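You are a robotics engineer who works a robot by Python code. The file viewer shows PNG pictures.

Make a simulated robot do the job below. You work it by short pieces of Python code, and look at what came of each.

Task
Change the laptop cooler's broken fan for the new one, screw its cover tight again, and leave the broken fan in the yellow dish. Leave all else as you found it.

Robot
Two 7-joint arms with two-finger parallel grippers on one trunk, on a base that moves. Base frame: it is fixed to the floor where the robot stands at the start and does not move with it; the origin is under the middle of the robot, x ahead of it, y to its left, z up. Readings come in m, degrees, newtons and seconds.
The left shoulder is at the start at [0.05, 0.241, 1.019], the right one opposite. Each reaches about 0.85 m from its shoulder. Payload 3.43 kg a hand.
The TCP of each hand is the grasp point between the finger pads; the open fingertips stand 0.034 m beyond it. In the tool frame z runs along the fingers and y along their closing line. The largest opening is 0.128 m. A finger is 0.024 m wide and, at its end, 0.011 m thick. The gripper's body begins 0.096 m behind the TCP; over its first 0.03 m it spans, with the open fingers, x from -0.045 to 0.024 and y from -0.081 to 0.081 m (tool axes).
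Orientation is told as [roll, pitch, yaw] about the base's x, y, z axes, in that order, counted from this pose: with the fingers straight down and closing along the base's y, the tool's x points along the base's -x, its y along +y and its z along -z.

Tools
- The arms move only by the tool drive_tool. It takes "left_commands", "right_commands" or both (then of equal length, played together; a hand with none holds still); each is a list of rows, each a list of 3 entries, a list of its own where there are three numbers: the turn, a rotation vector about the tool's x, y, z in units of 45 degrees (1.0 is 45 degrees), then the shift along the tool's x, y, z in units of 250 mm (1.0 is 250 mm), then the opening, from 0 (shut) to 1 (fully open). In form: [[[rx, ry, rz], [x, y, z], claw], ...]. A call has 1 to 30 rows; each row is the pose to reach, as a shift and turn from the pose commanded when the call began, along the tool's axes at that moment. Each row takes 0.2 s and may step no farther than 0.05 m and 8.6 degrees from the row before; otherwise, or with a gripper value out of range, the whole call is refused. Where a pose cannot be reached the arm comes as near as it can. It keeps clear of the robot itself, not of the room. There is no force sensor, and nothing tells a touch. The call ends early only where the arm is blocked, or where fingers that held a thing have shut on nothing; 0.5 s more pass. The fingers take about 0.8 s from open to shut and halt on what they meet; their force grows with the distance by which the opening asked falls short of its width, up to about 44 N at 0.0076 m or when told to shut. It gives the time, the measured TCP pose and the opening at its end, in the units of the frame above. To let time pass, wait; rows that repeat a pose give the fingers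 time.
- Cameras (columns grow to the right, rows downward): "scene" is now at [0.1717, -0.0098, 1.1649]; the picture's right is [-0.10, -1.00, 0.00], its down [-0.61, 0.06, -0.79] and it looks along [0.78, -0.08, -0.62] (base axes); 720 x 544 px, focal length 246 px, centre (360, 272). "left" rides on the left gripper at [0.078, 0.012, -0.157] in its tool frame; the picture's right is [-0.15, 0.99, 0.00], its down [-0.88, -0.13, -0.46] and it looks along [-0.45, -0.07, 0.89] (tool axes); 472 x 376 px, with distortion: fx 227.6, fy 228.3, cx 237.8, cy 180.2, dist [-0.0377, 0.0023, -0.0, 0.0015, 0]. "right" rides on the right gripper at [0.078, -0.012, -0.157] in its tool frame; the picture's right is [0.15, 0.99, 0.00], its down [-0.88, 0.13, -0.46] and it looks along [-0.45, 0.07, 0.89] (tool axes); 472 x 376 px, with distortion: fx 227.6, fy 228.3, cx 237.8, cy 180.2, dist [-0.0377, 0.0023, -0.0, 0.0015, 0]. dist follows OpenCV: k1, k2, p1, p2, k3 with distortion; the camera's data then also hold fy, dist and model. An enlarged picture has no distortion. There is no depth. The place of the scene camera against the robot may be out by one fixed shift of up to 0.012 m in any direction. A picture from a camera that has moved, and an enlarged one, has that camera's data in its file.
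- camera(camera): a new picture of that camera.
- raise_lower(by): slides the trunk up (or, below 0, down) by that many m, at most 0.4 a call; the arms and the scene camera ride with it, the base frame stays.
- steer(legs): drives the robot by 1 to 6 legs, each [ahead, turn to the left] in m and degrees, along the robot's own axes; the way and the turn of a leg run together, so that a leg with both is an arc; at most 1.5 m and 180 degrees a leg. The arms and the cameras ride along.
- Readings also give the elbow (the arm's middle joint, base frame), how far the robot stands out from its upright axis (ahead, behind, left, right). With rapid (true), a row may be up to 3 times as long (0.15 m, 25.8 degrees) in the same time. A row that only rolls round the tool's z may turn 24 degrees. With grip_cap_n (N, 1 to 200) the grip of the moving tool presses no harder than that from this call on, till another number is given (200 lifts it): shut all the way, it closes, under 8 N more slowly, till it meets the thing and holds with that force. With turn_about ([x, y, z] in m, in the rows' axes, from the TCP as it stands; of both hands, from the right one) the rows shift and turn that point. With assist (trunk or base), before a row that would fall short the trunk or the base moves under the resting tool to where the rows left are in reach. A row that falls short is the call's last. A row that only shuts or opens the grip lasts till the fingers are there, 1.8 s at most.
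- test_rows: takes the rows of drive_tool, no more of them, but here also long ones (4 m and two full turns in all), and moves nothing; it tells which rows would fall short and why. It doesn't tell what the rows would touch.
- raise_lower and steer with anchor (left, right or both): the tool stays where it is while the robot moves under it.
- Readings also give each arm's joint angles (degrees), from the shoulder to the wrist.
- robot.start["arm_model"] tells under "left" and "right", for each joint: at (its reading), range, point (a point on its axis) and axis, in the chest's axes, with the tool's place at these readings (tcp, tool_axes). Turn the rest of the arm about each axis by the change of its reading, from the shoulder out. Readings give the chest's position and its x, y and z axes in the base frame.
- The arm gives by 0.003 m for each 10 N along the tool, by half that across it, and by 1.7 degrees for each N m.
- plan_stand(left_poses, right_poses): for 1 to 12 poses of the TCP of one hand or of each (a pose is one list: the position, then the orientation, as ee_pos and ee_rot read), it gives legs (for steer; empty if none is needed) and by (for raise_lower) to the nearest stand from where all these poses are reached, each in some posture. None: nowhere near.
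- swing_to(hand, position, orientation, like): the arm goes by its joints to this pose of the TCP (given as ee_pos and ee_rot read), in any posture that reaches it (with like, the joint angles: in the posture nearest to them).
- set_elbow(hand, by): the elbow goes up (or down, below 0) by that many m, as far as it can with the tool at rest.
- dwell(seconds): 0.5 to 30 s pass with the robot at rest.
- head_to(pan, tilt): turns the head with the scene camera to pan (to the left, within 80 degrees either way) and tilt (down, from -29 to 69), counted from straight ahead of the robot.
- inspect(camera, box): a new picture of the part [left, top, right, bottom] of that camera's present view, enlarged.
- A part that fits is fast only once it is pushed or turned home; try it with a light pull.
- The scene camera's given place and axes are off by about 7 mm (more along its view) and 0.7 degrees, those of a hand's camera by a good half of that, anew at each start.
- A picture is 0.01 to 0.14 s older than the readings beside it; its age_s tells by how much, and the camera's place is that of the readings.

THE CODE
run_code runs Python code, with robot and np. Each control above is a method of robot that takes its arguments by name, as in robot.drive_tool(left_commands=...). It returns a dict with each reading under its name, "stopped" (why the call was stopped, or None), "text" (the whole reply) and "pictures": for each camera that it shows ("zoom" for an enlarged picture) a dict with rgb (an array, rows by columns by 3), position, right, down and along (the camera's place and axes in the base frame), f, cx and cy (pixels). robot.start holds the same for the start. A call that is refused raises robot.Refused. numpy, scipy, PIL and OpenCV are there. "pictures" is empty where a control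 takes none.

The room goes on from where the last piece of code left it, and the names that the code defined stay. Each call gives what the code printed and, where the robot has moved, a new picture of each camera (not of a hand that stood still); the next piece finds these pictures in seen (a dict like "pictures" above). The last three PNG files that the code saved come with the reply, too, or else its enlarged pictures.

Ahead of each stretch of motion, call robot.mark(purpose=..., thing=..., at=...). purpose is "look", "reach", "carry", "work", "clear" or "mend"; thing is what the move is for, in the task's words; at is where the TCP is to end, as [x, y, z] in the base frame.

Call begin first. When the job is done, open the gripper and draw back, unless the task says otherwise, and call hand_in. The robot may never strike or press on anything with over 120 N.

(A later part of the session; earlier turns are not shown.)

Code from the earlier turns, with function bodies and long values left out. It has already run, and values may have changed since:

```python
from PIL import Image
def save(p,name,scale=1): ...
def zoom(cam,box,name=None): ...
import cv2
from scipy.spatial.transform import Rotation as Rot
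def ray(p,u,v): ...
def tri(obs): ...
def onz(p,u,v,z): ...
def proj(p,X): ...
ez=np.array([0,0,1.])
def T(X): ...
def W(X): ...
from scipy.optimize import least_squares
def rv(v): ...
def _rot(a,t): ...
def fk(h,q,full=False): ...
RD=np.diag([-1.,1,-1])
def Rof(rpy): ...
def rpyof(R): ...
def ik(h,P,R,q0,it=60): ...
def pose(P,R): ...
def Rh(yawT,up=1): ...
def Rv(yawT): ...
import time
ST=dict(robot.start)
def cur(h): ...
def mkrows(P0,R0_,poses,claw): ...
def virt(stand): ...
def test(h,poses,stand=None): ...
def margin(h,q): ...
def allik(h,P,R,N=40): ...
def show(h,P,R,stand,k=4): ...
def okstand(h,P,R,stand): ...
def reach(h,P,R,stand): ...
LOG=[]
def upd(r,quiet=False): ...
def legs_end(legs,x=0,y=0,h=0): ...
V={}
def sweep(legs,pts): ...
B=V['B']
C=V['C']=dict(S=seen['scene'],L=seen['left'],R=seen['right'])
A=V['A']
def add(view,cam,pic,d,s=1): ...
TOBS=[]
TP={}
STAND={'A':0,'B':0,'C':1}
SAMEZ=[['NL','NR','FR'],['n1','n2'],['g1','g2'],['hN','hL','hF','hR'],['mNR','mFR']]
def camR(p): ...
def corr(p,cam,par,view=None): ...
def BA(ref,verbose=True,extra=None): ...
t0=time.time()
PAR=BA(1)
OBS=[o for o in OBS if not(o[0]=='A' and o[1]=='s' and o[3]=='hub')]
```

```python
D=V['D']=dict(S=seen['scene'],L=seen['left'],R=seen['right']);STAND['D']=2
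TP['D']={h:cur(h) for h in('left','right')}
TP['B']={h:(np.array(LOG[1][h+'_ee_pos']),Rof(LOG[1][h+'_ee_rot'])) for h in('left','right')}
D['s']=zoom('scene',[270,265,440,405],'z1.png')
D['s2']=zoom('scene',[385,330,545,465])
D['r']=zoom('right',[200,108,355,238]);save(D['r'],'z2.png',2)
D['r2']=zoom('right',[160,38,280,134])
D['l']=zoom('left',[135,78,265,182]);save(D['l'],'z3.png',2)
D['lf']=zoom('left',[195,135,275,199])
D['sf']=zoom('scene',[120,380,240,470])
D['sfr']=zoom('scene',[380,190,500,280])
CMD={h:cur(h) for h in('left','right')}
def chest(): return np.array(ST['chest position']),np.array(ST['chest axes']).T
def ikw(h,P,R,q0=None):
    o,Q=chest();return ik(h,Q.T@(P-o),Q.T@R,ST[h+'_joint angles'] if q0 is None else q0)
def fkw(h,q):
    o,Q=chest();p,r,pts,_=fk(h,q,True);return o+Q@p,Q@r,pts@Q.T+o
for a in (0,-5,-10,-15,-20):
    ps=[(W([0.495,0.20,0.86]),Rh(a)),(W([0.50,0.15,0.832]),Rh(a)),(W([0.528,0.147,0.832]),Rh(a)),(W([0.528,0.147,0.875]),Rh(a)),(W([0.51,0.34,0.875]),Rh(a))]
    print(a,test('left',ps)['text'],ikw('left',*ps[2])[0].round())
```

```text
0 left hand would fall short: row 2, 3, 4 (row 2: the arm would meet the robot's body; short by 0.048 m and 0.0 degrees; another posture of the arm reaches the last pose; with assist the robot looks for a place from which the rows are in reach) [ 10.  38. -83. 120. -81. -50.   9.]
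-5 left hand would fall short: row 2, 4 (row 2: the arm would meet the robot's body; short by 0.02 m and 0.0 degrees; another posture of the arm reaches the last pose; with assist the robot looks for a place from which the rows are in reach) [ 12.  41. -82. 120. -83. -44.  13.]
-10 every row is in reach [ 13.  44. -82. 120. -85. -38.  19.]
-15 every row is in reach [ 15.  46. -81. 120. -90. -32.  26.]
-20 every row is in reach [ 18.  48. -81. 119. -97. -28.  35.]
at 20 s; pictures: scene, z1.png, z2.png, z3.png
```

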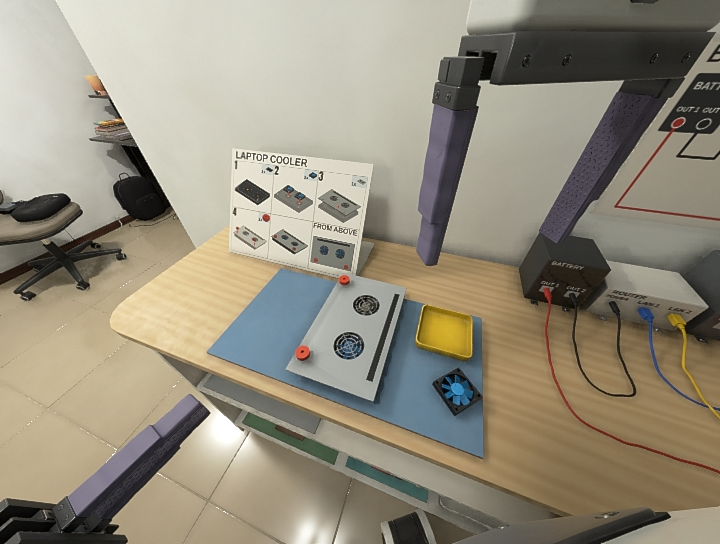

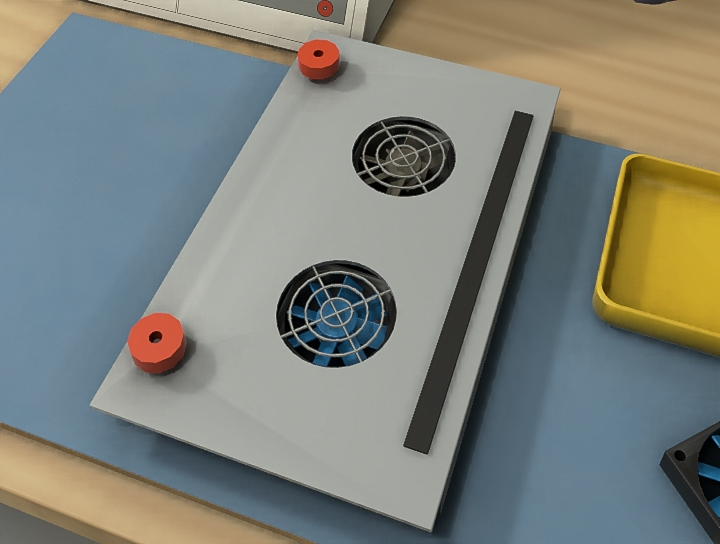

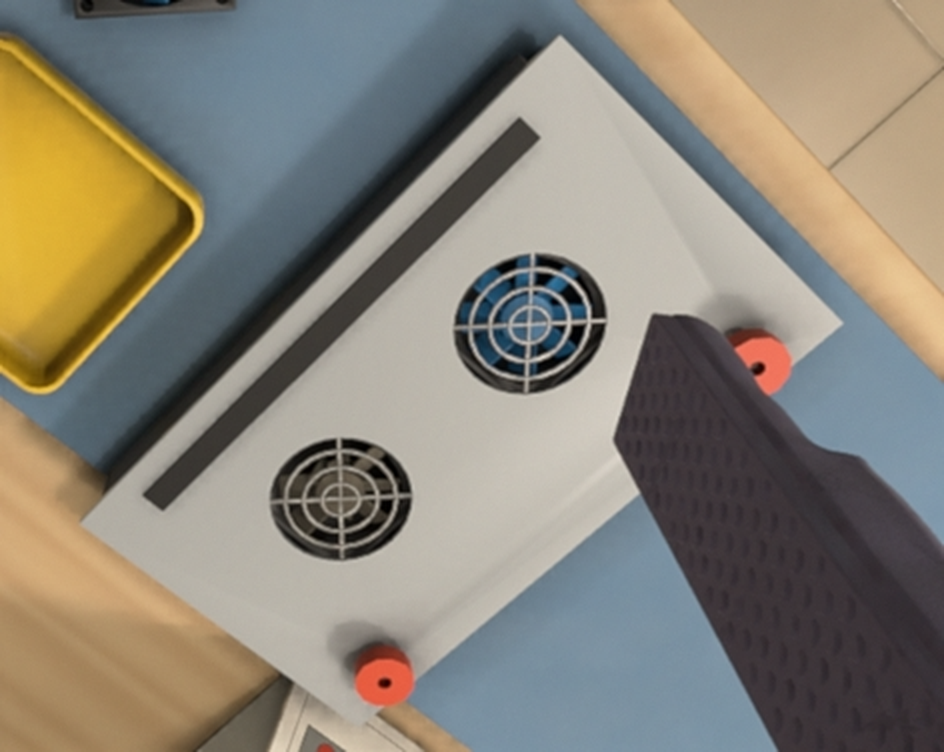

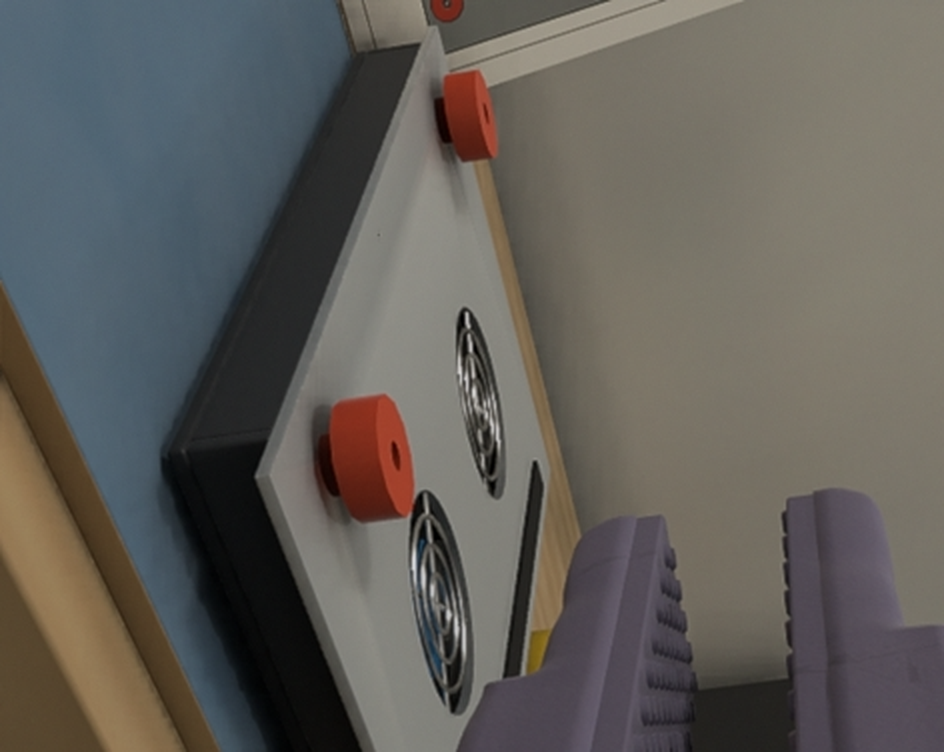

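```python
add('D','s',D['s'],dict(n1=(155,337),n2=(318,53),NL=(90,404),NR=(432,531),FR=(560,88),g1=(336,312),g2=(404,156)))
add('D','r',D['r'],dict(NR=(561,35),NL=(844,323),FR=(82,523),n1=(757.5,368),n2=(384.5,682.5),g1=(529,324),g2=(341,498)),2)
add('D','l',D['l'],dict(n1=(395,455),n2=(486.5,115),NL=(270,477),FL=(438,27)),2)
add('D','s',D['s'],dict(FL=(312,30)));SAMEZ[0].append('FL')
def sheet(ps,name,s=1):
    ims=[Image.fromarray(np.asarray(p['rgb'] if isinstance(p,dict) else p).astype('uint8')) for p in ps]
    ims=[i.resize((int(i.width*s),int(i.height*s)),Image.LANCZOS) for i in ims]
    w=max(i.width for i in ims);h=max(i.height for i in ims);o=Image.new('RGB',(2*w,h*((len(ims)+1)//2)))
    for k,i in enumerate(ims): o.paste(i,((k%2)*w,(k//2)*h))
    o.save(name)
def draw(p,segs,s=1,col=(0,255,0),img=None,gamma=1):
    if img is None:
        img=np.asarray(p['rgb']).astype('uint8')
        if gamma!=1: img=(255*(img/255.)**gamma).astype('uint8')
        img=cv2.resize(img,None,fx=s,fy=s,interpolation=cv2.INTER_CUBIC)
    for sg in segs:
        uv=(proj(p,np.atleast_2d(sg))+.5)*s-.5
        if len(uv)==1: cv2.circle(img,tuple((uv[0]*16).astype(int).tolist()),32,col,1,cv2.LINE_AA,4)
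        else: cv2.polylines(img,[(uv*16).astype(np.int32)],False,col,1,cv2.LINE_AA,4)
    return img
def fingers(P,R,op):
    return [np.array([[0.012,s*op/2,-0.02],[0.012,s*op/2,0.034],[-0.012,s*op/2,0.034],[-0.012,s*op/2,-0.02]])@R.T+P for s in(1,-1)]
PAR=BA(2)
ims=[draw(corr(B[h+k],h[0],PAR),fingers(*TP['B'][h],0.128),gamma=.7) for h in('left','right') for k in('f1','f2')]
sheet(ims,'z1.png',1.5)
sheet([draw(corr(D['lf'],'l',PAR),fingers(*TP['D']['left'],0.0135),gamma=.7),draw(corr(D['sf'],'s',PAR,'D'),fingers(*TP['D']['left'],0.0135),gamma=.7),draw(corr(D['sfr'],'s',PAR,'D'),fingers(*TP['D']['right'],0.128),gamma=.7),draw(corr(B['sf'],'s',PAR),fingers(*TP['B']['left'],0.128),gamma=.7)],'z2.png')
sheet([D['s2'],cv2.resize(D['r2']['rgb'],None,fx=1.5,fy=1.5,interpolation=cv2.INTER_CUBIC)],'z3.png')
```

```text
rms px 0.43 []
ms [0.002  0.0033 0.0043] [-0.32 -0.02  0.49] sd [0.0032 0.0021 0.0025] [0.11 0.15 0.11]
ml [0.002  0.0002 0.002 ] [-0.15 -0.36 -0.29] sd [0.0015 0.001  0.0018] [0.13 0.12 0.11]
mr [ 0.0003 -0.0009 -0.0044] [ 0.18 -0.27 -0.1 ] sd [0.0019 0.0015 0.0019] [0.15 0.15 0.12]
sh [-0.0041 -0.0016 -0.0011] [array([0.0005, 0.0002, 0.0006]), array([ 0.0002,  0.0002, -0.0007])]
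FL [0.8262 0.2274 0.8344] [0.0018 0.0018 0.0016]
FR [0.8246 0.0584 0.8343] [0.0015 0.0019 0.0015]
NL [0.5486 0.2311 0.8341] [0.0011 0.0015 0.0015]
NR [0.5464 0.0614 0.8344] [0.001  0.0016 0.0015]
g1 [0.632  0.1373 0.8335] [0.0011 0.0016 0.0016]
g2 [0.7418 0.1359 0.8335] [0.0014 0.0017 0.0016]
hF [ 0.6531 -0.0736  0.8232] [0.0011 0.0019 0.0016]
hL [ 0.6183 -0.0381  0.8231] [0.0011 0.0018 0.0016]
hN [ 0.5826 -0.0731  0.8231] [0.0011 0.0019 0.0016]
hR [ 0.6177 -0.1085  0.8232] [0.0011 0.002  0.0016]
hub [ 0.6176 -0.0733  0.8224] [0.0011 0.0019 0.0016]
mFR [ 0.809  -0.1224  0.8077] [0.0015 0.0023 0.0017]
mNR [ 0.5306 -0.1184  0.8076] [0.0011 0.002  0.0017]
n1 [0.583  0.2119 0.8494] [0.0011 0.0015 0.0015]
n2 [0.7921 0.209  0.8495] [0.0016 0.0017 0.0016]
at 20 s; pictures: z1.png, z2.png, z3.png
```

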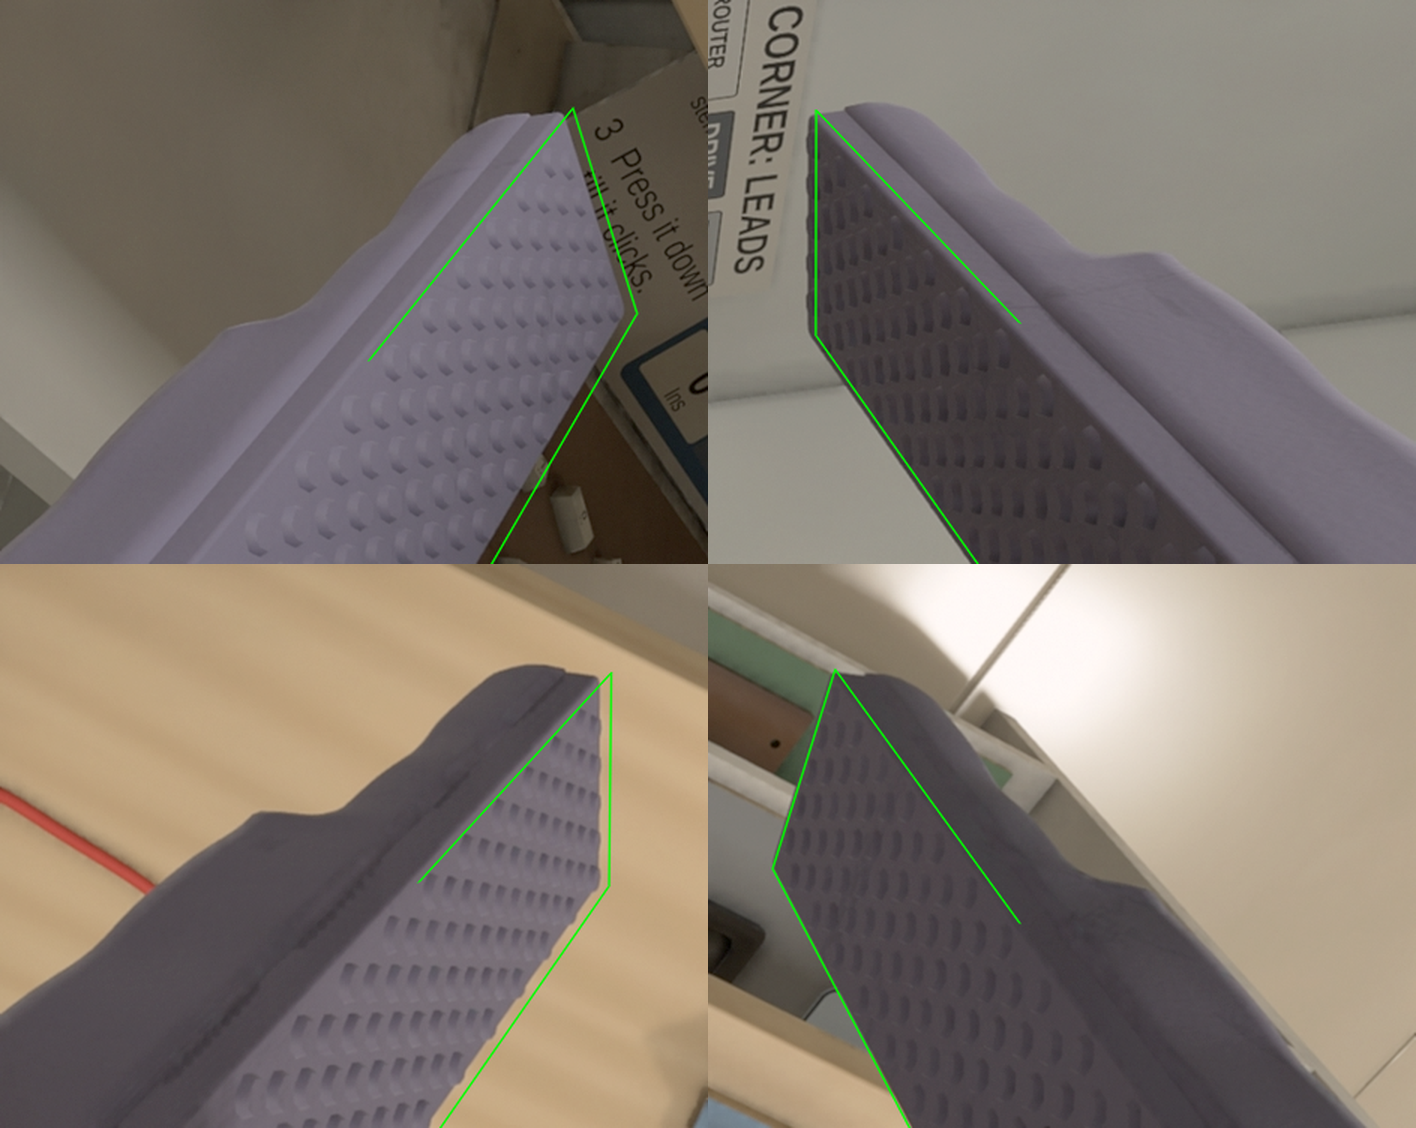

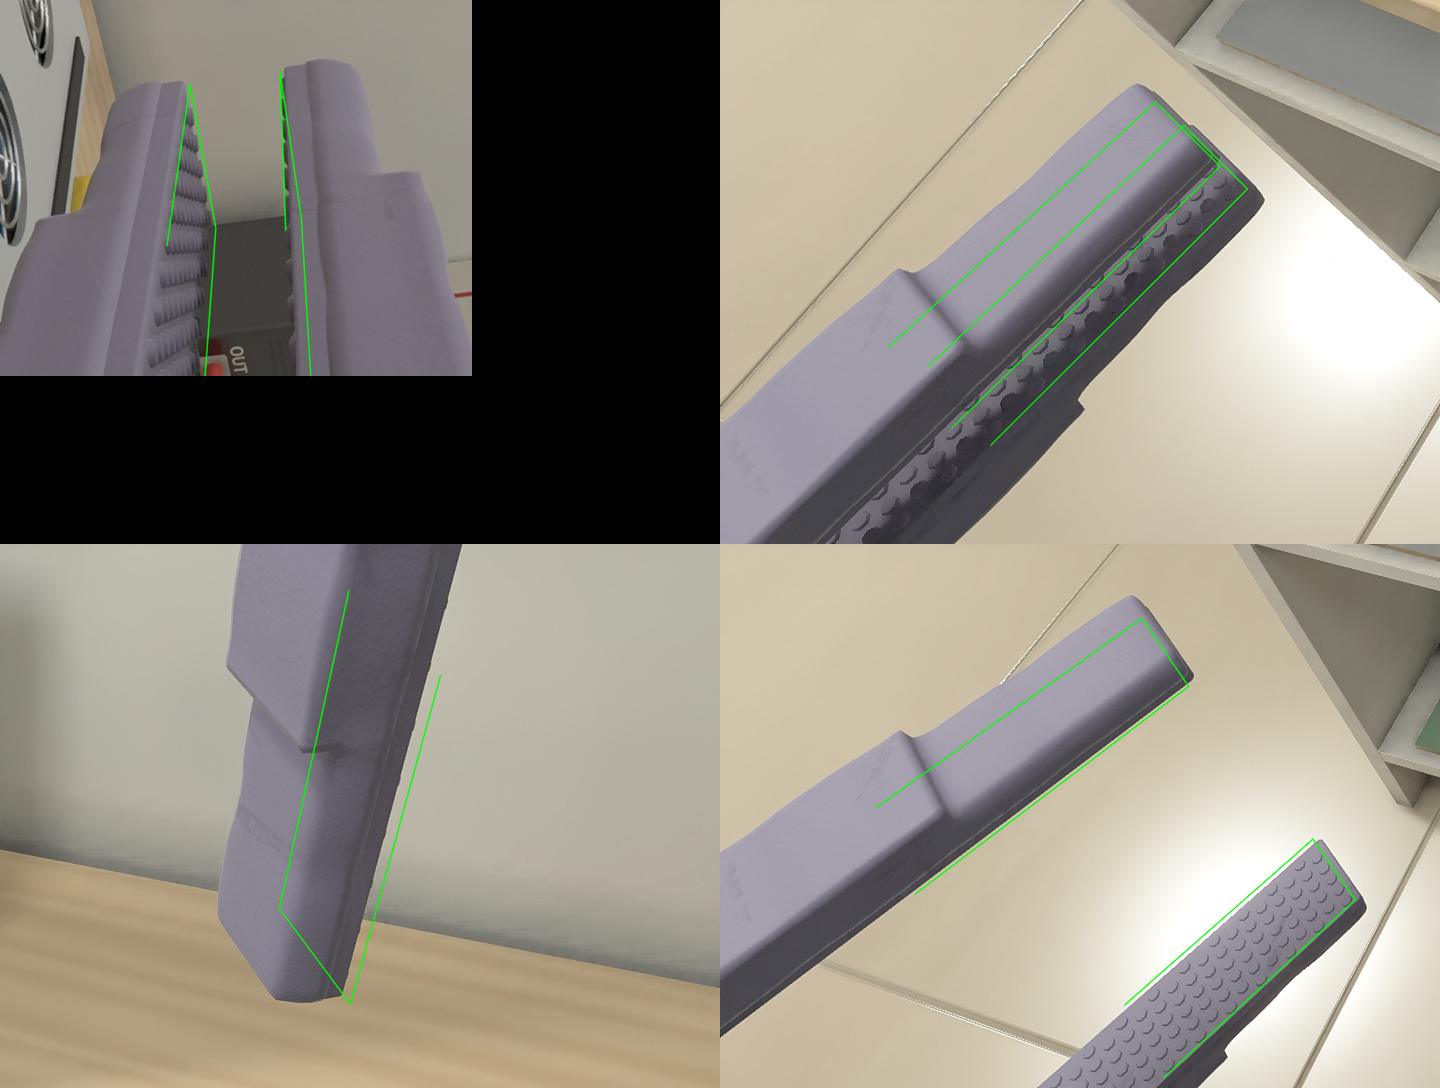

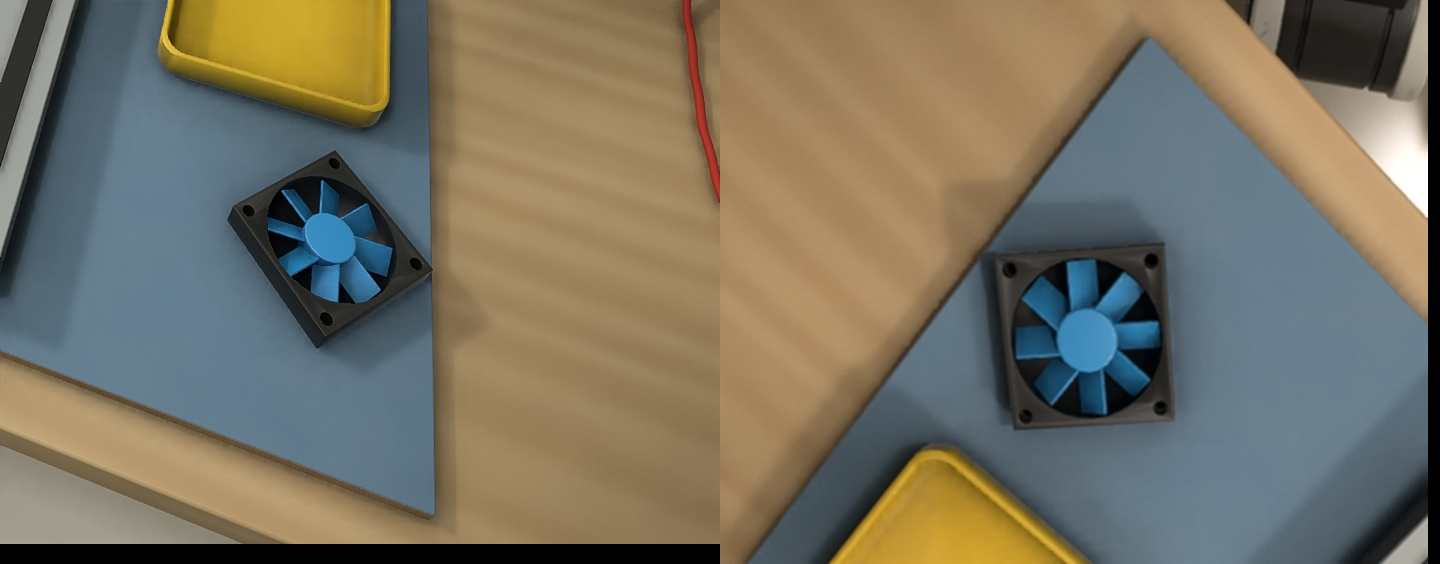

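```python
add('D','s',D['s2'],dict(hN=(326,318.5),hL=(248.5,210),hF=(334,162.5),hR=(415.5,263.5),mNR=(435,515)))
add('D','r',D['r2'],dict(hN=(1151-720,260.5),hL=(1160.5-720,408),hF=(1025-720,416),hR=(1009-720,269.5),mNR=(1149-720,37)),1.5)
def tip(v,c,p,h,sx,sy,op,u,w,s=0.0004): TOBS.append((v,c,p,h,np.array([sx*.012,sy*(op/2+.0006),.034]),u,w,s))
tip('B','l',B['leftf1'],'left',1,-1,.128,565/1.5,112/1.5);tip('B','l',B['leftf1'],'left',-1,-1,.128,624/1.5,316/1.5)
tip('B','l',B['leftf2'],'left',1,1,.128,108/1.5,113/1.5);tip('B','l',B['leftf2'],'left',-1,1,.128,107/1.5,336/1.5)
tip('B','r',B['rightf1'],'right',1,-1,.128,599/1.5,115/1.5);tip('B','r',B['rightf1'],'right',-1,-1,.128,598/1.5,326/1.5)
tip('B','r',B['rightf2'],'right',1,1,.128,128/1.5,105/1.5);tip('B','r',B['rightf2'],'right',-1,1,.128,66/1.5,304/1.5)
tip('D','l',D['lf'],'left',1,-1,.0138,183,81);tip('D','l',D['lf'],'left',1,1,.0138,285,67)
tip('B','s',B['sf'],'left',1,-1,.128,601,295,.0008);tip('B','s',B['sf'],'left',-1,-1,.128,640,354,.0008)
tip('D','s',D['sf'],'left',1,-1,.0138,471,125,.0008);tip('D','s',D['sf'],'left',-1,-1,.0138,536,187,.0008)
tip('D','s',D['sfr'],'right',1,1,.128,342,451,.0008)
PAR=BA(2)
from scipy.interpolate import PchipInterpolator
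def path(P0,R0_,wps,step=0.035,astep=7.0,ease=True,nmin=1):
    """flowing path through waypoints -> list of poses"""
    Ps=np.array([P0]+[w[0] for w in wps]);Rs=[R0_]+[w[1] for w in wps]
    ang=np.array([np.degrees(Rot.from_matrix(Rs[i].T@Rs[i+1]).magnitude()) for i in range(len(wps))])
    d=np.maximum(np.maximum(np.linalg.norm(np.diff(Ps,axis=0),axis=1)/step,ang/astep),1e-3);s=np.r_[0,np.cumsum(d)]
    f=PchipInterpolator(s,Ps)
    def at(x):
        i=min(np.searchsorted(s,x,'right')-1,len(wps)-1);u=(x-s[i])/d[i]
        return f(x),Rs[i]@rv(u*Rot.from_matrix(Rs[i].T@Rs[i+1]).as_rotvec())
    n=max(nmin,int(np.ceil(s[-1]*(1.15 if ease else 1))))
    while True:
        u=np.arange(1,n+1)/n
        if ease: u=u-0.35*np.sin(2*np.pi*u)/(2*np.pi)
        out=[at(x*s[-1]) for x in u];pp=[(P0,R0_)]+out
        if all(np.linalg.norm(a[0]-b[0])<0.048 and np.degrees(Rot.from_matrix(a[1].T@b[1]).magnitude())<8.4 for a,b in zip(pp,pp[1:])): return out
        n+=1
CL={'left':0.014/0.128,'right':1.0}
def report(h):
    P,R=cur(h);print(h,'t',ST['time'],'T',T(P),'err mm',(T(P-CMD[h][0])*1000).round(1),'deg',np.degrees(T(Rot.from_matrix(R@CMD[h][1].T).as_rotvec())).round(2),'open',ST[h+'_opening'],'q',ST[h+'_joint angles'],'chest z',ST['chest position'][2])
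def run(h,poses,op=None,**kw):
    if op is None: cl=[CL[h]]*len(poses)
    elif hasattr(op,'__len__'): cl=[o/0.128 for o in op]
    else: cl=[op/0.128]*len(poses)
    for i in range(0,len(poses),30):
        r=upd(robot.drive_tool(**{h+'_commands':mkrows(*CMD[h],poses[i:i+30],cl[i:i+30])},**kw),True)
        CMD[h]=poses[i:i+30][-1];CL[h]=cl[i:i+30][-1]
        ex=[l for l in r['text'].split('\n') if l.split(':')[0] not in robot.start]
        if ex: print('NOTE',ex)
        if r['stopped'] or 'short' in r['text'] or 'measured one' in r['text']:
            print('STOPPED',r['stopped']);report(h);CMD[h]=cur(h);raise RuntimeError('stopped')
    report(h);return r
def go(h,wps,op=None,step=0.035,astep=7.0,nmin=1,**kw): return run(h,path(*CMD[h],wps,step,astep,nmin=nmin),op,**kw)
def mark(p,t,at): robot.mark(purpose=p,thing=t,at=[float(x) for x in at])
RL=Rh(-11)
wps=[(W([0.500,0.22,0.85]),Rh(-11.5)),(W([0.503,0.154,0.833]),RL)]
ps=path(*CMD['left'],wps);t=test('left',ps)['text'];print(T(CMD['left'][0]),len(ps),t)
if 'every' in t:
    mark('reach',"laptop cooler's cover",wps[-1][0]);run('left',ps)
```

```text
rms px 0.44 []
tool res [-0.3 -0.8  1.3 -0.5  0.3 -1.   0.4 -0.6  0.4 -0.9  0.3 -0.3 -0.4  0.7 -0.4  0.7 -0.3  1.4 -1.   1.4 -1.1 -0.2  0.4  0.4  0.3  0.1 -0.2  0.4  0.6  0.8]
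ms [0.0015 0.0032 0.0039] [-0.29 -0.07  0.61] sd [0.0031 0.002  0.0024] [0.09 0.11 0.08]
ml [0.0022 0.0001 0.0017] [-0.18 -0.33 -0.25] sd [0.0004 0.0004 0.0005] [0.11 0.1  0.08]
mr [ 0.0005 -0.001  -0.0046] [ 0.24 -0.21  0.01] sd [0.0005 0.0005 0.0005] [0.1  0.11 0.08]
sh [-0.0049 -0.002  -0.0014] [array([0.0003, 0.0005, 0.0006]), array([-0.0002,  0.0001, -0.0001])]
FL [0.825  0.2276 0.8348] [0.0012 0.0009 0.0006]
FR [0.823  0.0587 0.8347] [0.001  0.0008 0.0006]
NL [0.5475 0.2316 0.8347] [0.0006 0.0005 0.0006]
NR [0.5451 0.062  0.8348] [0.0006 0.0005 0.0006]
g1 [0.6308 0.1378 0.8339] [0.0007 0.0006 0.0007]
g2 [0.7405 0.1363 0.8339] [0.0009 0.0007 0.0007]
hF [ 0.6521 -0.0732  0.8229] [0.0007 0.0007 0.0007]
hL [ 0.6172 -0.0376  0.8229] [0.0006 0.0006 0.0006]
hN [ 0.5815 -0.0725  0.8229] [0.0006 0.0006 0.0006]
hR [ 0.6165 -0.1081  0.8229] [0.0007 0.0007 0.0007]
hub [ 0.6165 -0.0729  0.8222] [0.0007 0.0007 0.0008]
mFR [ 0.8083 -0.1221  0.807 ] [0.001  0.001  0.0008]
mNR [ 0.53   -0.1181  0.8068] [0.0006 0.0007 0.0007]
n1 [0.5819 0.2124 0.85  ] [0.0006 0.0005 0.0006]
n2 [0.7908 0.2092 0.85  ] [0.001  0.0007 0.0006]
[0.405  0.2757 0.9302] 7 every row is in reach
NOTE ["left joints allow a turn about the tool's z of: [190.0, -150.0]"]
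left t 22.4 T [0.5031 0.1527 0.8327] err mm [ 0.1 -1.3 -0.3] deg [-0.16 -0.28 -0.1 ] open 0.0135 q [10.5, 48.6, -81.2, 122.2, -91.8, -38.0, 23.9] chest z 1.1397
at 22 s; pictures: scene, left
```

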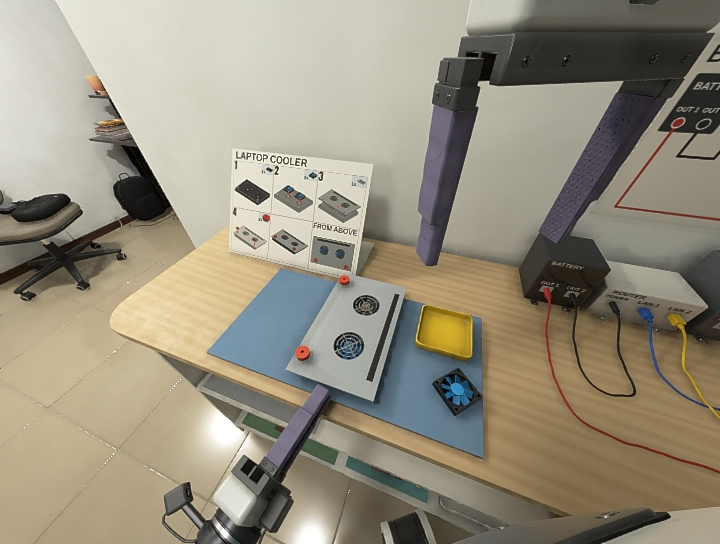

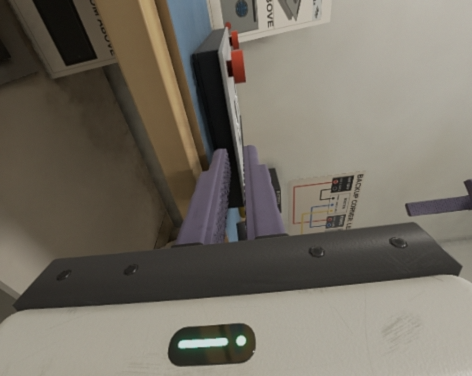

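```python
def newview(k):
    V[k]={};STAND[k]=2;TP[k]={h:cur(h) for h in('left','right')};V[k]['cmd']=dict(CMD);return V[k]
E=newview('E')
E['l']=zoom('left',[170,20,275,104]);E['l2']=zoom('left',[190,135,280,207]);E['s']=zoom('scene',[270,335,390,425])
# cooler frame: origin at cover top centre, x along its length
def coolframe(P):
    x=(P['FL']-P['NL'])+(P['FR']-P['NR']);y=(P['NL']-P['NR'])+(P['FL']-P['FR']);x=x+np.cross(y,ez);x[2]=0;x/=np.linalg.norm(x)
    return (P['FL']+P['NL']+P['FR']+P['NR'])/4,np.c_[x,np.cross(ez,x),ez]
OC,RC=coolframe(PAR)
K=lambda X:(np.asarray(X)-OC)@RC
KW=lambda X:np.asarray(X)@RC.T+OC
print(T(OC),np.degrees(np.arctan2(*T(RC[:,0])[1::-1])))
for n in('NL','NR','FL','FR','n1','n2','g1','g2'):print(n,K(PAR[n]))
def rect(a,b,z): return np.array([[a,b,z],[-a,b,z],[-a,-b,z],[a,-b,z],[a,b,z]])
segs=[KW(rect(.139,.085,0)),KW(rect(.125,.085,-.003)),KW(rect(.125,.085,-.027))]
Image.fromarray(draw(corr(E['l'],'l',PAR),[],2.5,gamma=.55)).save('z1.png')
Image.fromarray(draw(corr(E['l2'],'l',PAR),segs,2.5,gamma=.6)).save('z2.png');save(E['s'],'z3.png')
```

```text
[0.6851 0.145  0.8348] -0.7554763463327662
NL [-0.1388  0.0848 -0.0001]
NR [-0.139  -0.0848  0.0001]
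FL [0.1388 0.0845 0.0001]
FR [ 0.139  -0.0845 -0.    ]
n1 [-0.1041  0.066   0.0152]
n2 [0.1048 0.0656 0.0152]
g1 [-0.0542 -0.0079 -0.0009]
g2 [ 0.0555 -0.0079 -0.0008]
at 22 s; pictures: z1.png, z2.png, z3.png
```

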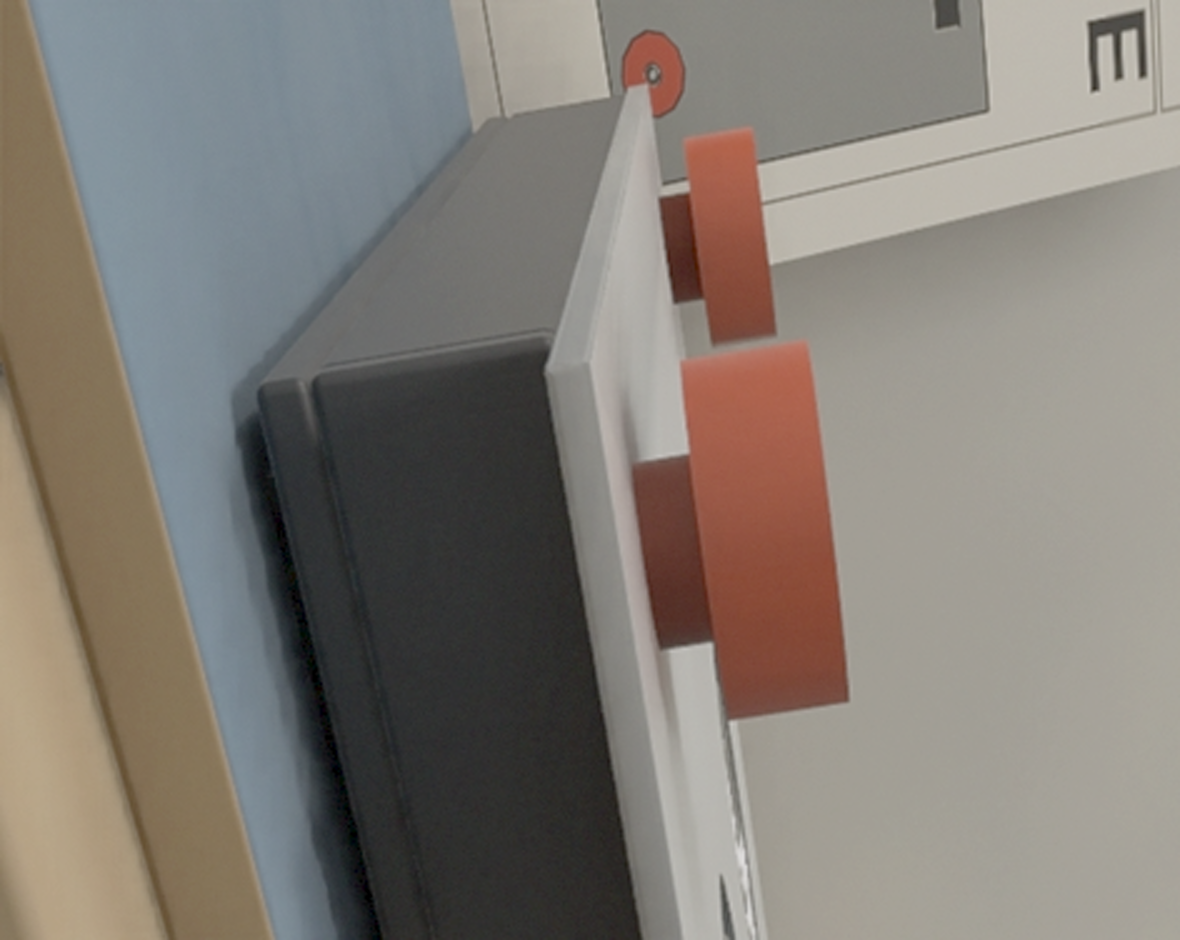

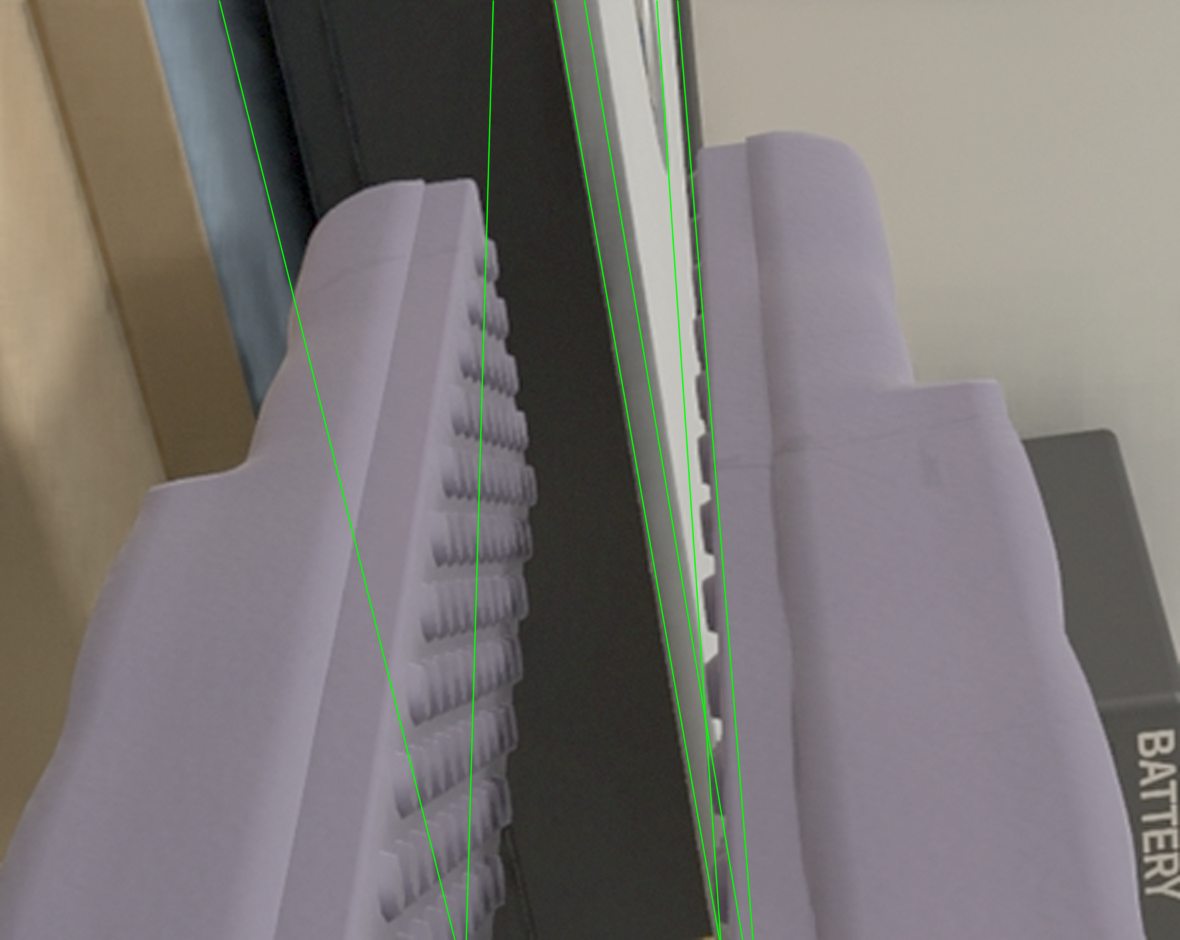

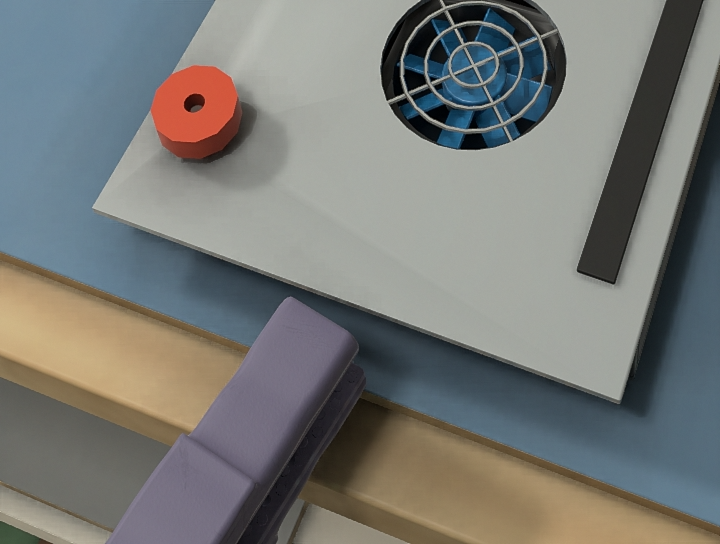

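```python
add('E','l',E['l'],dict(NL=(588,362),FL=(647,84),NLb=(546,372),tNL=(258,386),tFL=(488,119)),2.5)
add('D','l',D['l'],dict(tNL=(165,455),tFL=(358,54),NLb=(256,476)),2)
add('C','l',C['l'],dict(tNL=(124,212)))
add('A','s',A['s'],dict(tNL=(109,428),tNR=(537,493)))
add('B','s',B['s'],dict(tNL=(127,428),tNR=(521,501)))
add('B','l',B['l'],dict(tNL=(157,147),tNR=(240,364)))
add('D','s',E['s'],dict(n1=(194.5,102.5),NL=(92,207),NR=(621,402),g1=(473,65)))
SAMEZ.append(['tNL','tFL','tNR'])
PAR=BA(2,False);OC,RC=coolframe(PAR);print(T(OC))
for n in('NL','NLb','NR','FL','FR','n1','n2','g1','g2','tNL','tFL','tNR','mNR'):print(n,K(PAR[n]))
pc=corr(E['l'],'l',PAR,'E');print(PAR['vEl'])
def atrange(p,u,v,X):
    o,d=ray(p,u,v);n=X-o;n[2]=0;return o+d*((X-o)@n)/(d@n)
for uv in[(808,343),(849,701),(682,361),(730,719),(633,465),(659,648)]: print(K(atrange(pc,uv[0]/2.5,uv[1]/2.5,PAR['n1'].copy())))
print('tcp',K(cur('left')[0]+PAR['vEl'][:3]),K(CMD['left'][0]))
zn1=zoom('scene',[285,338,325,368]);zn2=zoom('scene',[329,269,361,293])
def nutpoly(c,ph,r=0.015): 
    a=np.radians(ph+np.arange(13)*30);return c+W(np.c_[r*np.cos(a),r*np.sin(a),0*a])
sheet([draw(corr(zn1,'s',PAR,'D'),[nutpoly(PAR['n1'],0)]),draw(corr(zn2,'s',PAR,'D'),[nutpoly(PAR['n2'],0)]),zn1,zn2],'z1.png')
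```

```text
[0.6847 0.1449 0.8351]
NL [-0.1386  0.0847 -0.0001]
NLb [-0.137   0.0843 -0.0029]
NR [-0.1389 -0.0848  0.    ]
FL [0.1387 0.0843 0.0001]
FR [ 0.1389 -0.0843 -0.    ]
n1 [-0.1039  0.066   0.015 ]
n2 [0.1049 0.0657 0.0151]
g1 [-0.0542 -0.0079 -0.0009]
g2 [ 0.0555 -0.0078 -0.0009]
tNL [-0.1242  0.0845 -0.0241]
tFL [ 0.1243  0.0841 -0.0241]
tNR [-0.1235 -0.0844 -0.0241]
mNR [-0.1513 -0.2648 -0.0281]
[ 0.0002  0.     -0.0006 -0.0004  0.0001 -0.    ]
[-0.1014  0.0786  0.0151]
[-0.1064  0.053   0.015 ]
[-0.1014  0.0788  0.0052]
[-0.1064  0.0531  0.005 ]
[-0.1027  0.0723  0.0002]
[-0.1052  0.0591  0.0001]
tcp [-0.1816  0.0055 -0.0031] [-0.1818  0.0067 -0.0021]
at 22 s; pictures: z1.png
```

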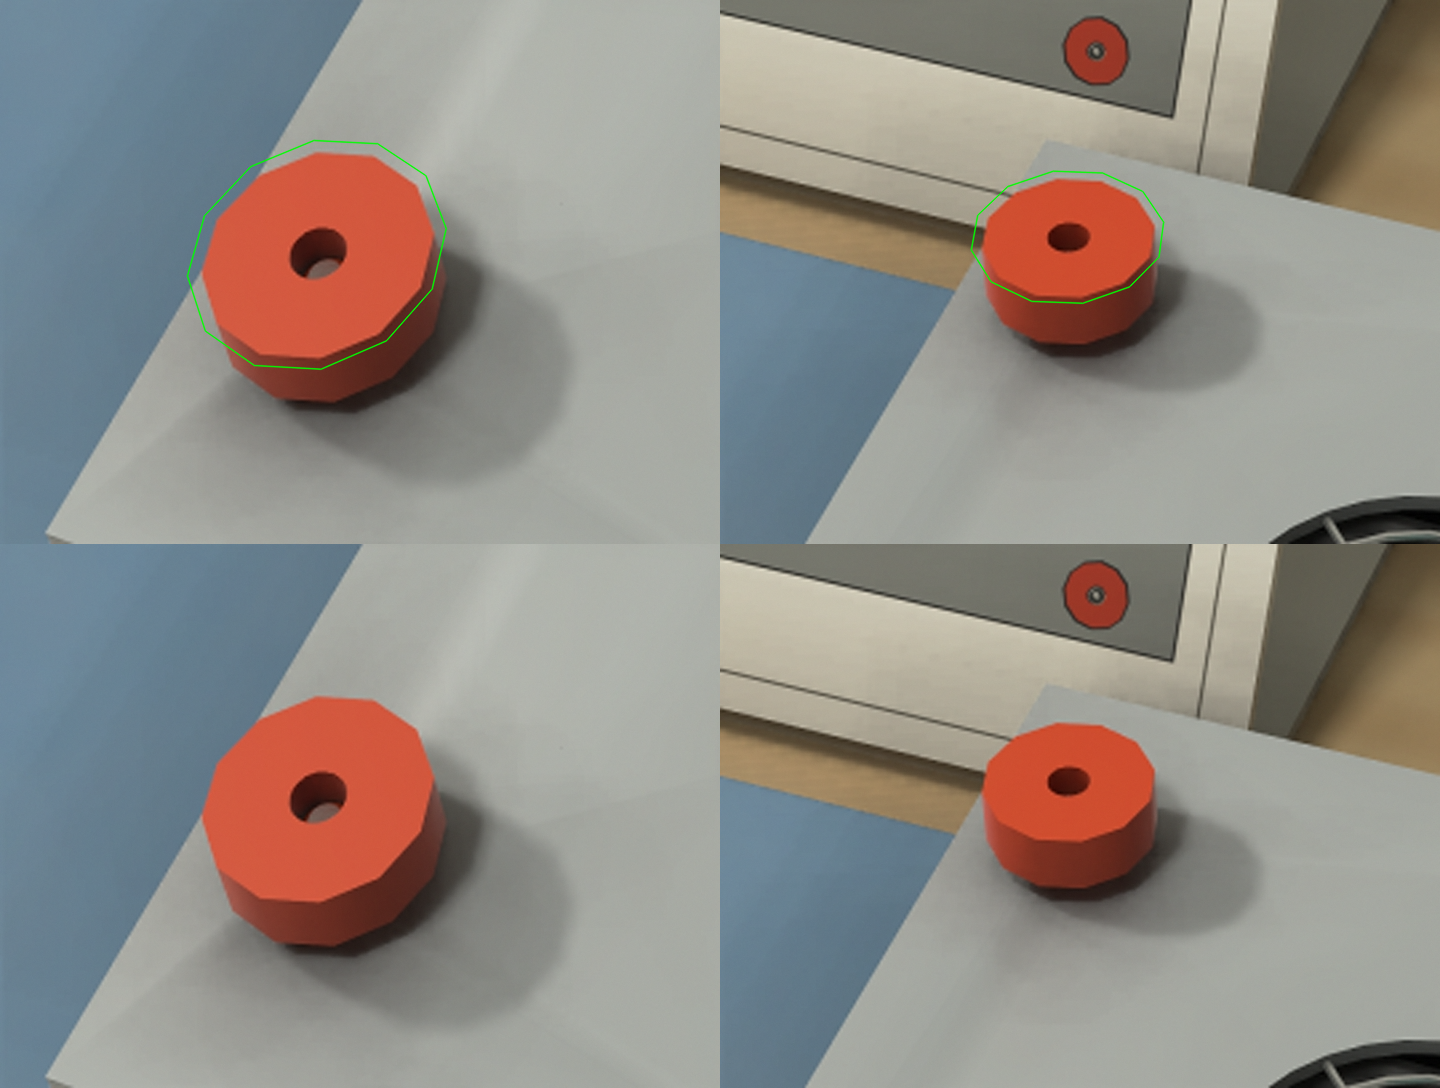

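```python
P,R=CMD['left']
Pn=P+R[:,2]*0.0210+ez*0.0014;Rn=rv(W(np.radians([0.15,0.2,0])))@R
mark('reach',"laptop cooler's cover",Pn)
ps=path(P,R,[(Pn,Rn)],step=0.008)
run('left',ps+[ps[-1]],[0.014]*len(ps)+[0])
F=newview('F');F['l']=zoom('left',[170,0,290,96],'z1.png');F['l2']=zoom('left',[190,135,280,207],'z2.png');F['s']=zoom('scene',[270,265,440,405],'z3.png')
```

```text
NOTE ["left joints allow a turn about the tool's z of: [190.0, -150.0]"]
left t 24.5 T [0.5222 0.1492 0.8343] err mm [-1.4 -0.8 -0.1] deg [-0.09  0.09 -0.1 ] open 0.0023 q [12.0, 45.7, -79.5, 121.1, -86.6, -35.7, 20.1] chest z 1.1396
at 25 s; pictures: scene, left, z1.png, z2.png, z3.png
```

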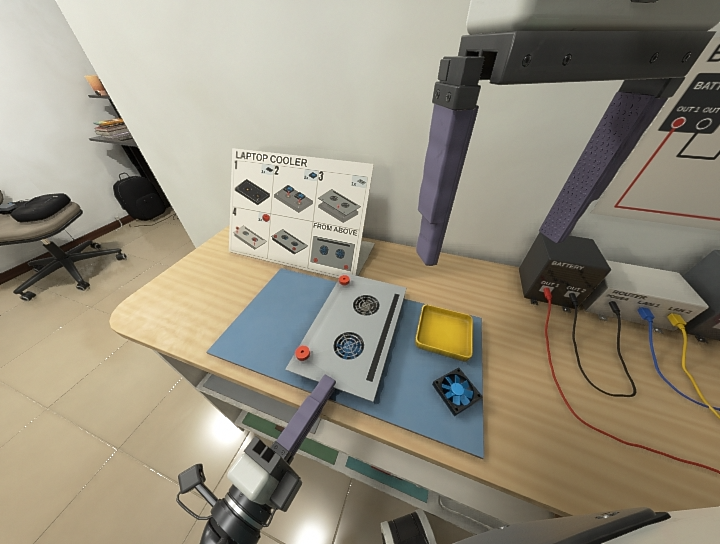

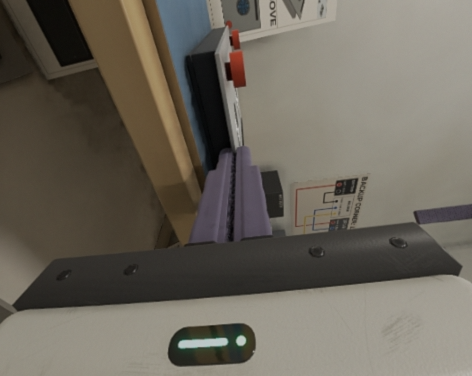

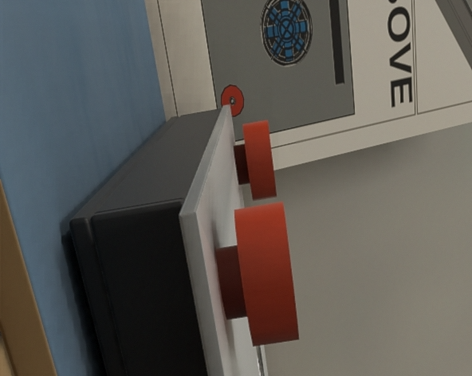

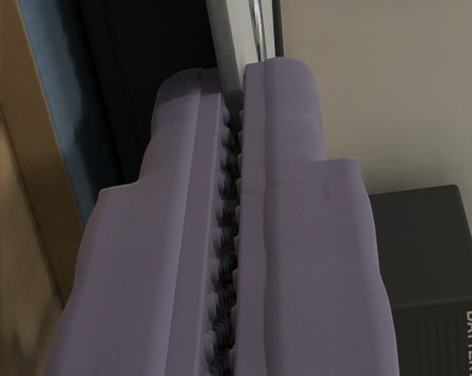

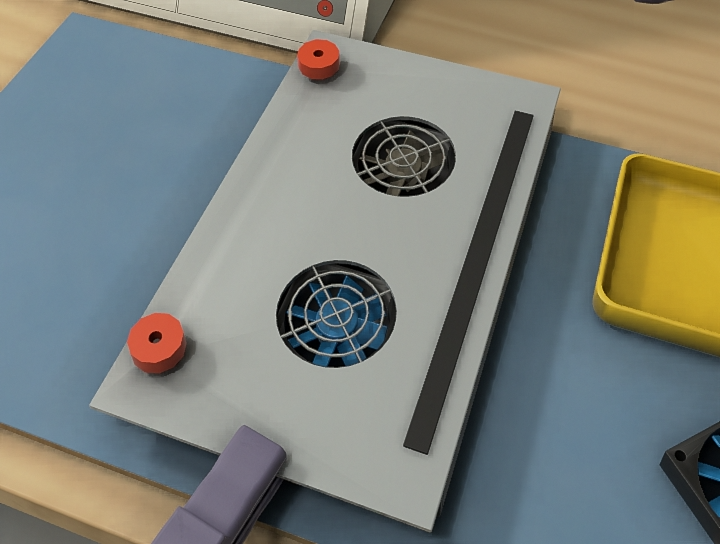

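```python
def Rk(yaw): return RC@rv([0,0,np.radians(yaw)])@RD
N1=KW([-0.1042,0.066,0.015]);N2=KW([0.1047,0.0657,0.015])
print(K(onz(corr(F['s'],'s',PAR,'D'),155,337.5,N1[2])))
for nm,Nn in(('n1',N1),('n2',N2)):
  for yaw in (135,105,75):
    q,e=ikw('right',Nn+[0,0,0.034+0.03],Rk(yaw),[88,0,-90,84,-92,90,150]);print(nm,yaw,q.round(),e)
q,e=ikw('right',N1+[0,0,0.034+0.07],Rk(135),[88,0,-90,84,-92,90,150])
q0=np.array(ST['right_joint angles'])
for s in np.linspace(0,1,11):
    p,r,pts=fkw('right',q0+(q-q0)*s);print(T(p),T(r[:,2]),T(pts[3]))
```

```text
[-0.1041  0.066   0.015 ]
n1 135 [ 90.   9. -88.  91. -90.  92. 161.] 4.003268655268723e-05
n1 105 [  65.    1.  -57.   83. -120.  114.  171.] 0.04753372024922995
n1 75 [  48.  -17.  -29.   70. -163.  114.  171.] 0.1189213434008935
n2 135 [ 90.  11. -89.  53. -91.  92. 121.] 6.215497405547105e-05
n2 105 [ 90.  11. -88.  53. -91.  92. 151.] 6.096607086908422e-05
n2 75 [  71.    1.  -39.   53. -139.  112.  171.] 1.3406476296240962e-06
[ 0.6137 -0.0303  1.1612] [ 0.0003  0.0009 -1.    ] [ 0.578  -0.3283  1.3756]
[ 0.6753 -0.0833  1.1751] [ 0.0135  0.1781 -0.9839] [ 0.5685 -0.3977  1.3335]
[ 0.7189 -0.1304  1.1606] [-0.0038  0.34   -0.9404] [ 0.5675 -0.4455  1.2728]
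[ 0.7475 -0.1512  1.1222] [-0.0595  0.4761 -0.8774] [ 0.5787 -0.4662  1.2032]
[ 0.7621 -0.1347  1.0737] [-0.1534  0.5699 -0.8073] [ 0.6022 -0.4577  1.1362]
[ 0.7605 -0.083   1.0302] [-0.2733  0.6022 -0.7501] [ 0.6345 -0.4217  1.0829]
[ 0.74   -0.0093  1.0007] [-0.3908  0.5607 -0.73  ] [ 0.6695 -0.3635  1.0517]
[0.7014 0.0684 0.9847] [-0.4627  0.4488 -0.7646] [ 0.6991 -0.2905  1.0468]
[0.6526 0.1346 0.9751] [-0.4398  0.2906 -0.8498] [ 0.7157 -0.2114  1.0673]
[0.6075 0.1821 0.9648] [-0.2859  0.1264 -0.9499] [ 0.7131 -0.1347  1.1078]
[0.5814 0.2123 0.9541] [-0.  0. -1.] [ 0.6882 -0.0671  1.1595]
at 25 s; pictures: none, as the robot has not moved
```

```python
Pn=N1+[0,0,0.034+0.045];Rn=Rk(135)
q,e=ikw('right',Pn,Rn,[88,0,-90,84,-92,90,150])
mark('reach',"cover's near thumb nut",N1+[0,0,0.034-0.011])
r=upd(robot.swing_to(hand='right',position=[float(x) for x in Pn],orientation=[float(x) for x in rpyof(Rn)],like=[float(x) for x in q]),True)
CMD['right']=(Pn,Rn);report('right');report('left');print(r['stopped'],r['text'].split('\n')[-2:])
def zat(cam,X,w,name=None,pic=None):
    p=pic or robot.camera(camera=cam)['pictures'][cam]
    u,v=proj(corr(p,cam[0],PAR),X);H,Wd=p['rgb'].shape[:2];h=w*H/Wd
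    u=np.clip(u,w/2,Wd-w/2);v=np.clip(v,h/2,H-h/2)
    return zoom(cam,[u-w/2,v-h/2,u+w/2,v+h/2],name)
G=newview('G');G['r']=zat('right',N1,110,'z1.png')
```

```text
Traceback (most recent call last):
  File "code29", line 5, in <module>
    r=upd(robot.swing_to(hand='right',position=[float(x) for x in Pn],orientation=[float(x) for x in rpyof(Rn)],like=[float(x) for x in q]),True)
          ~~~~~~~~~~~~~~^^^^^^^^^^^^^^^^^^^^^^^^^^^^^^^^^^^^^^^^^^^^^^^^^^^^^^^^^^^^^^^^^^^^^^^^^^^^^^^^^^^^^^^^^^^^^^^^^^^^^^^^^^^^^^^^^^^
Refused: it found no way there; nothing moved
at 25 s; pictures: scene
```

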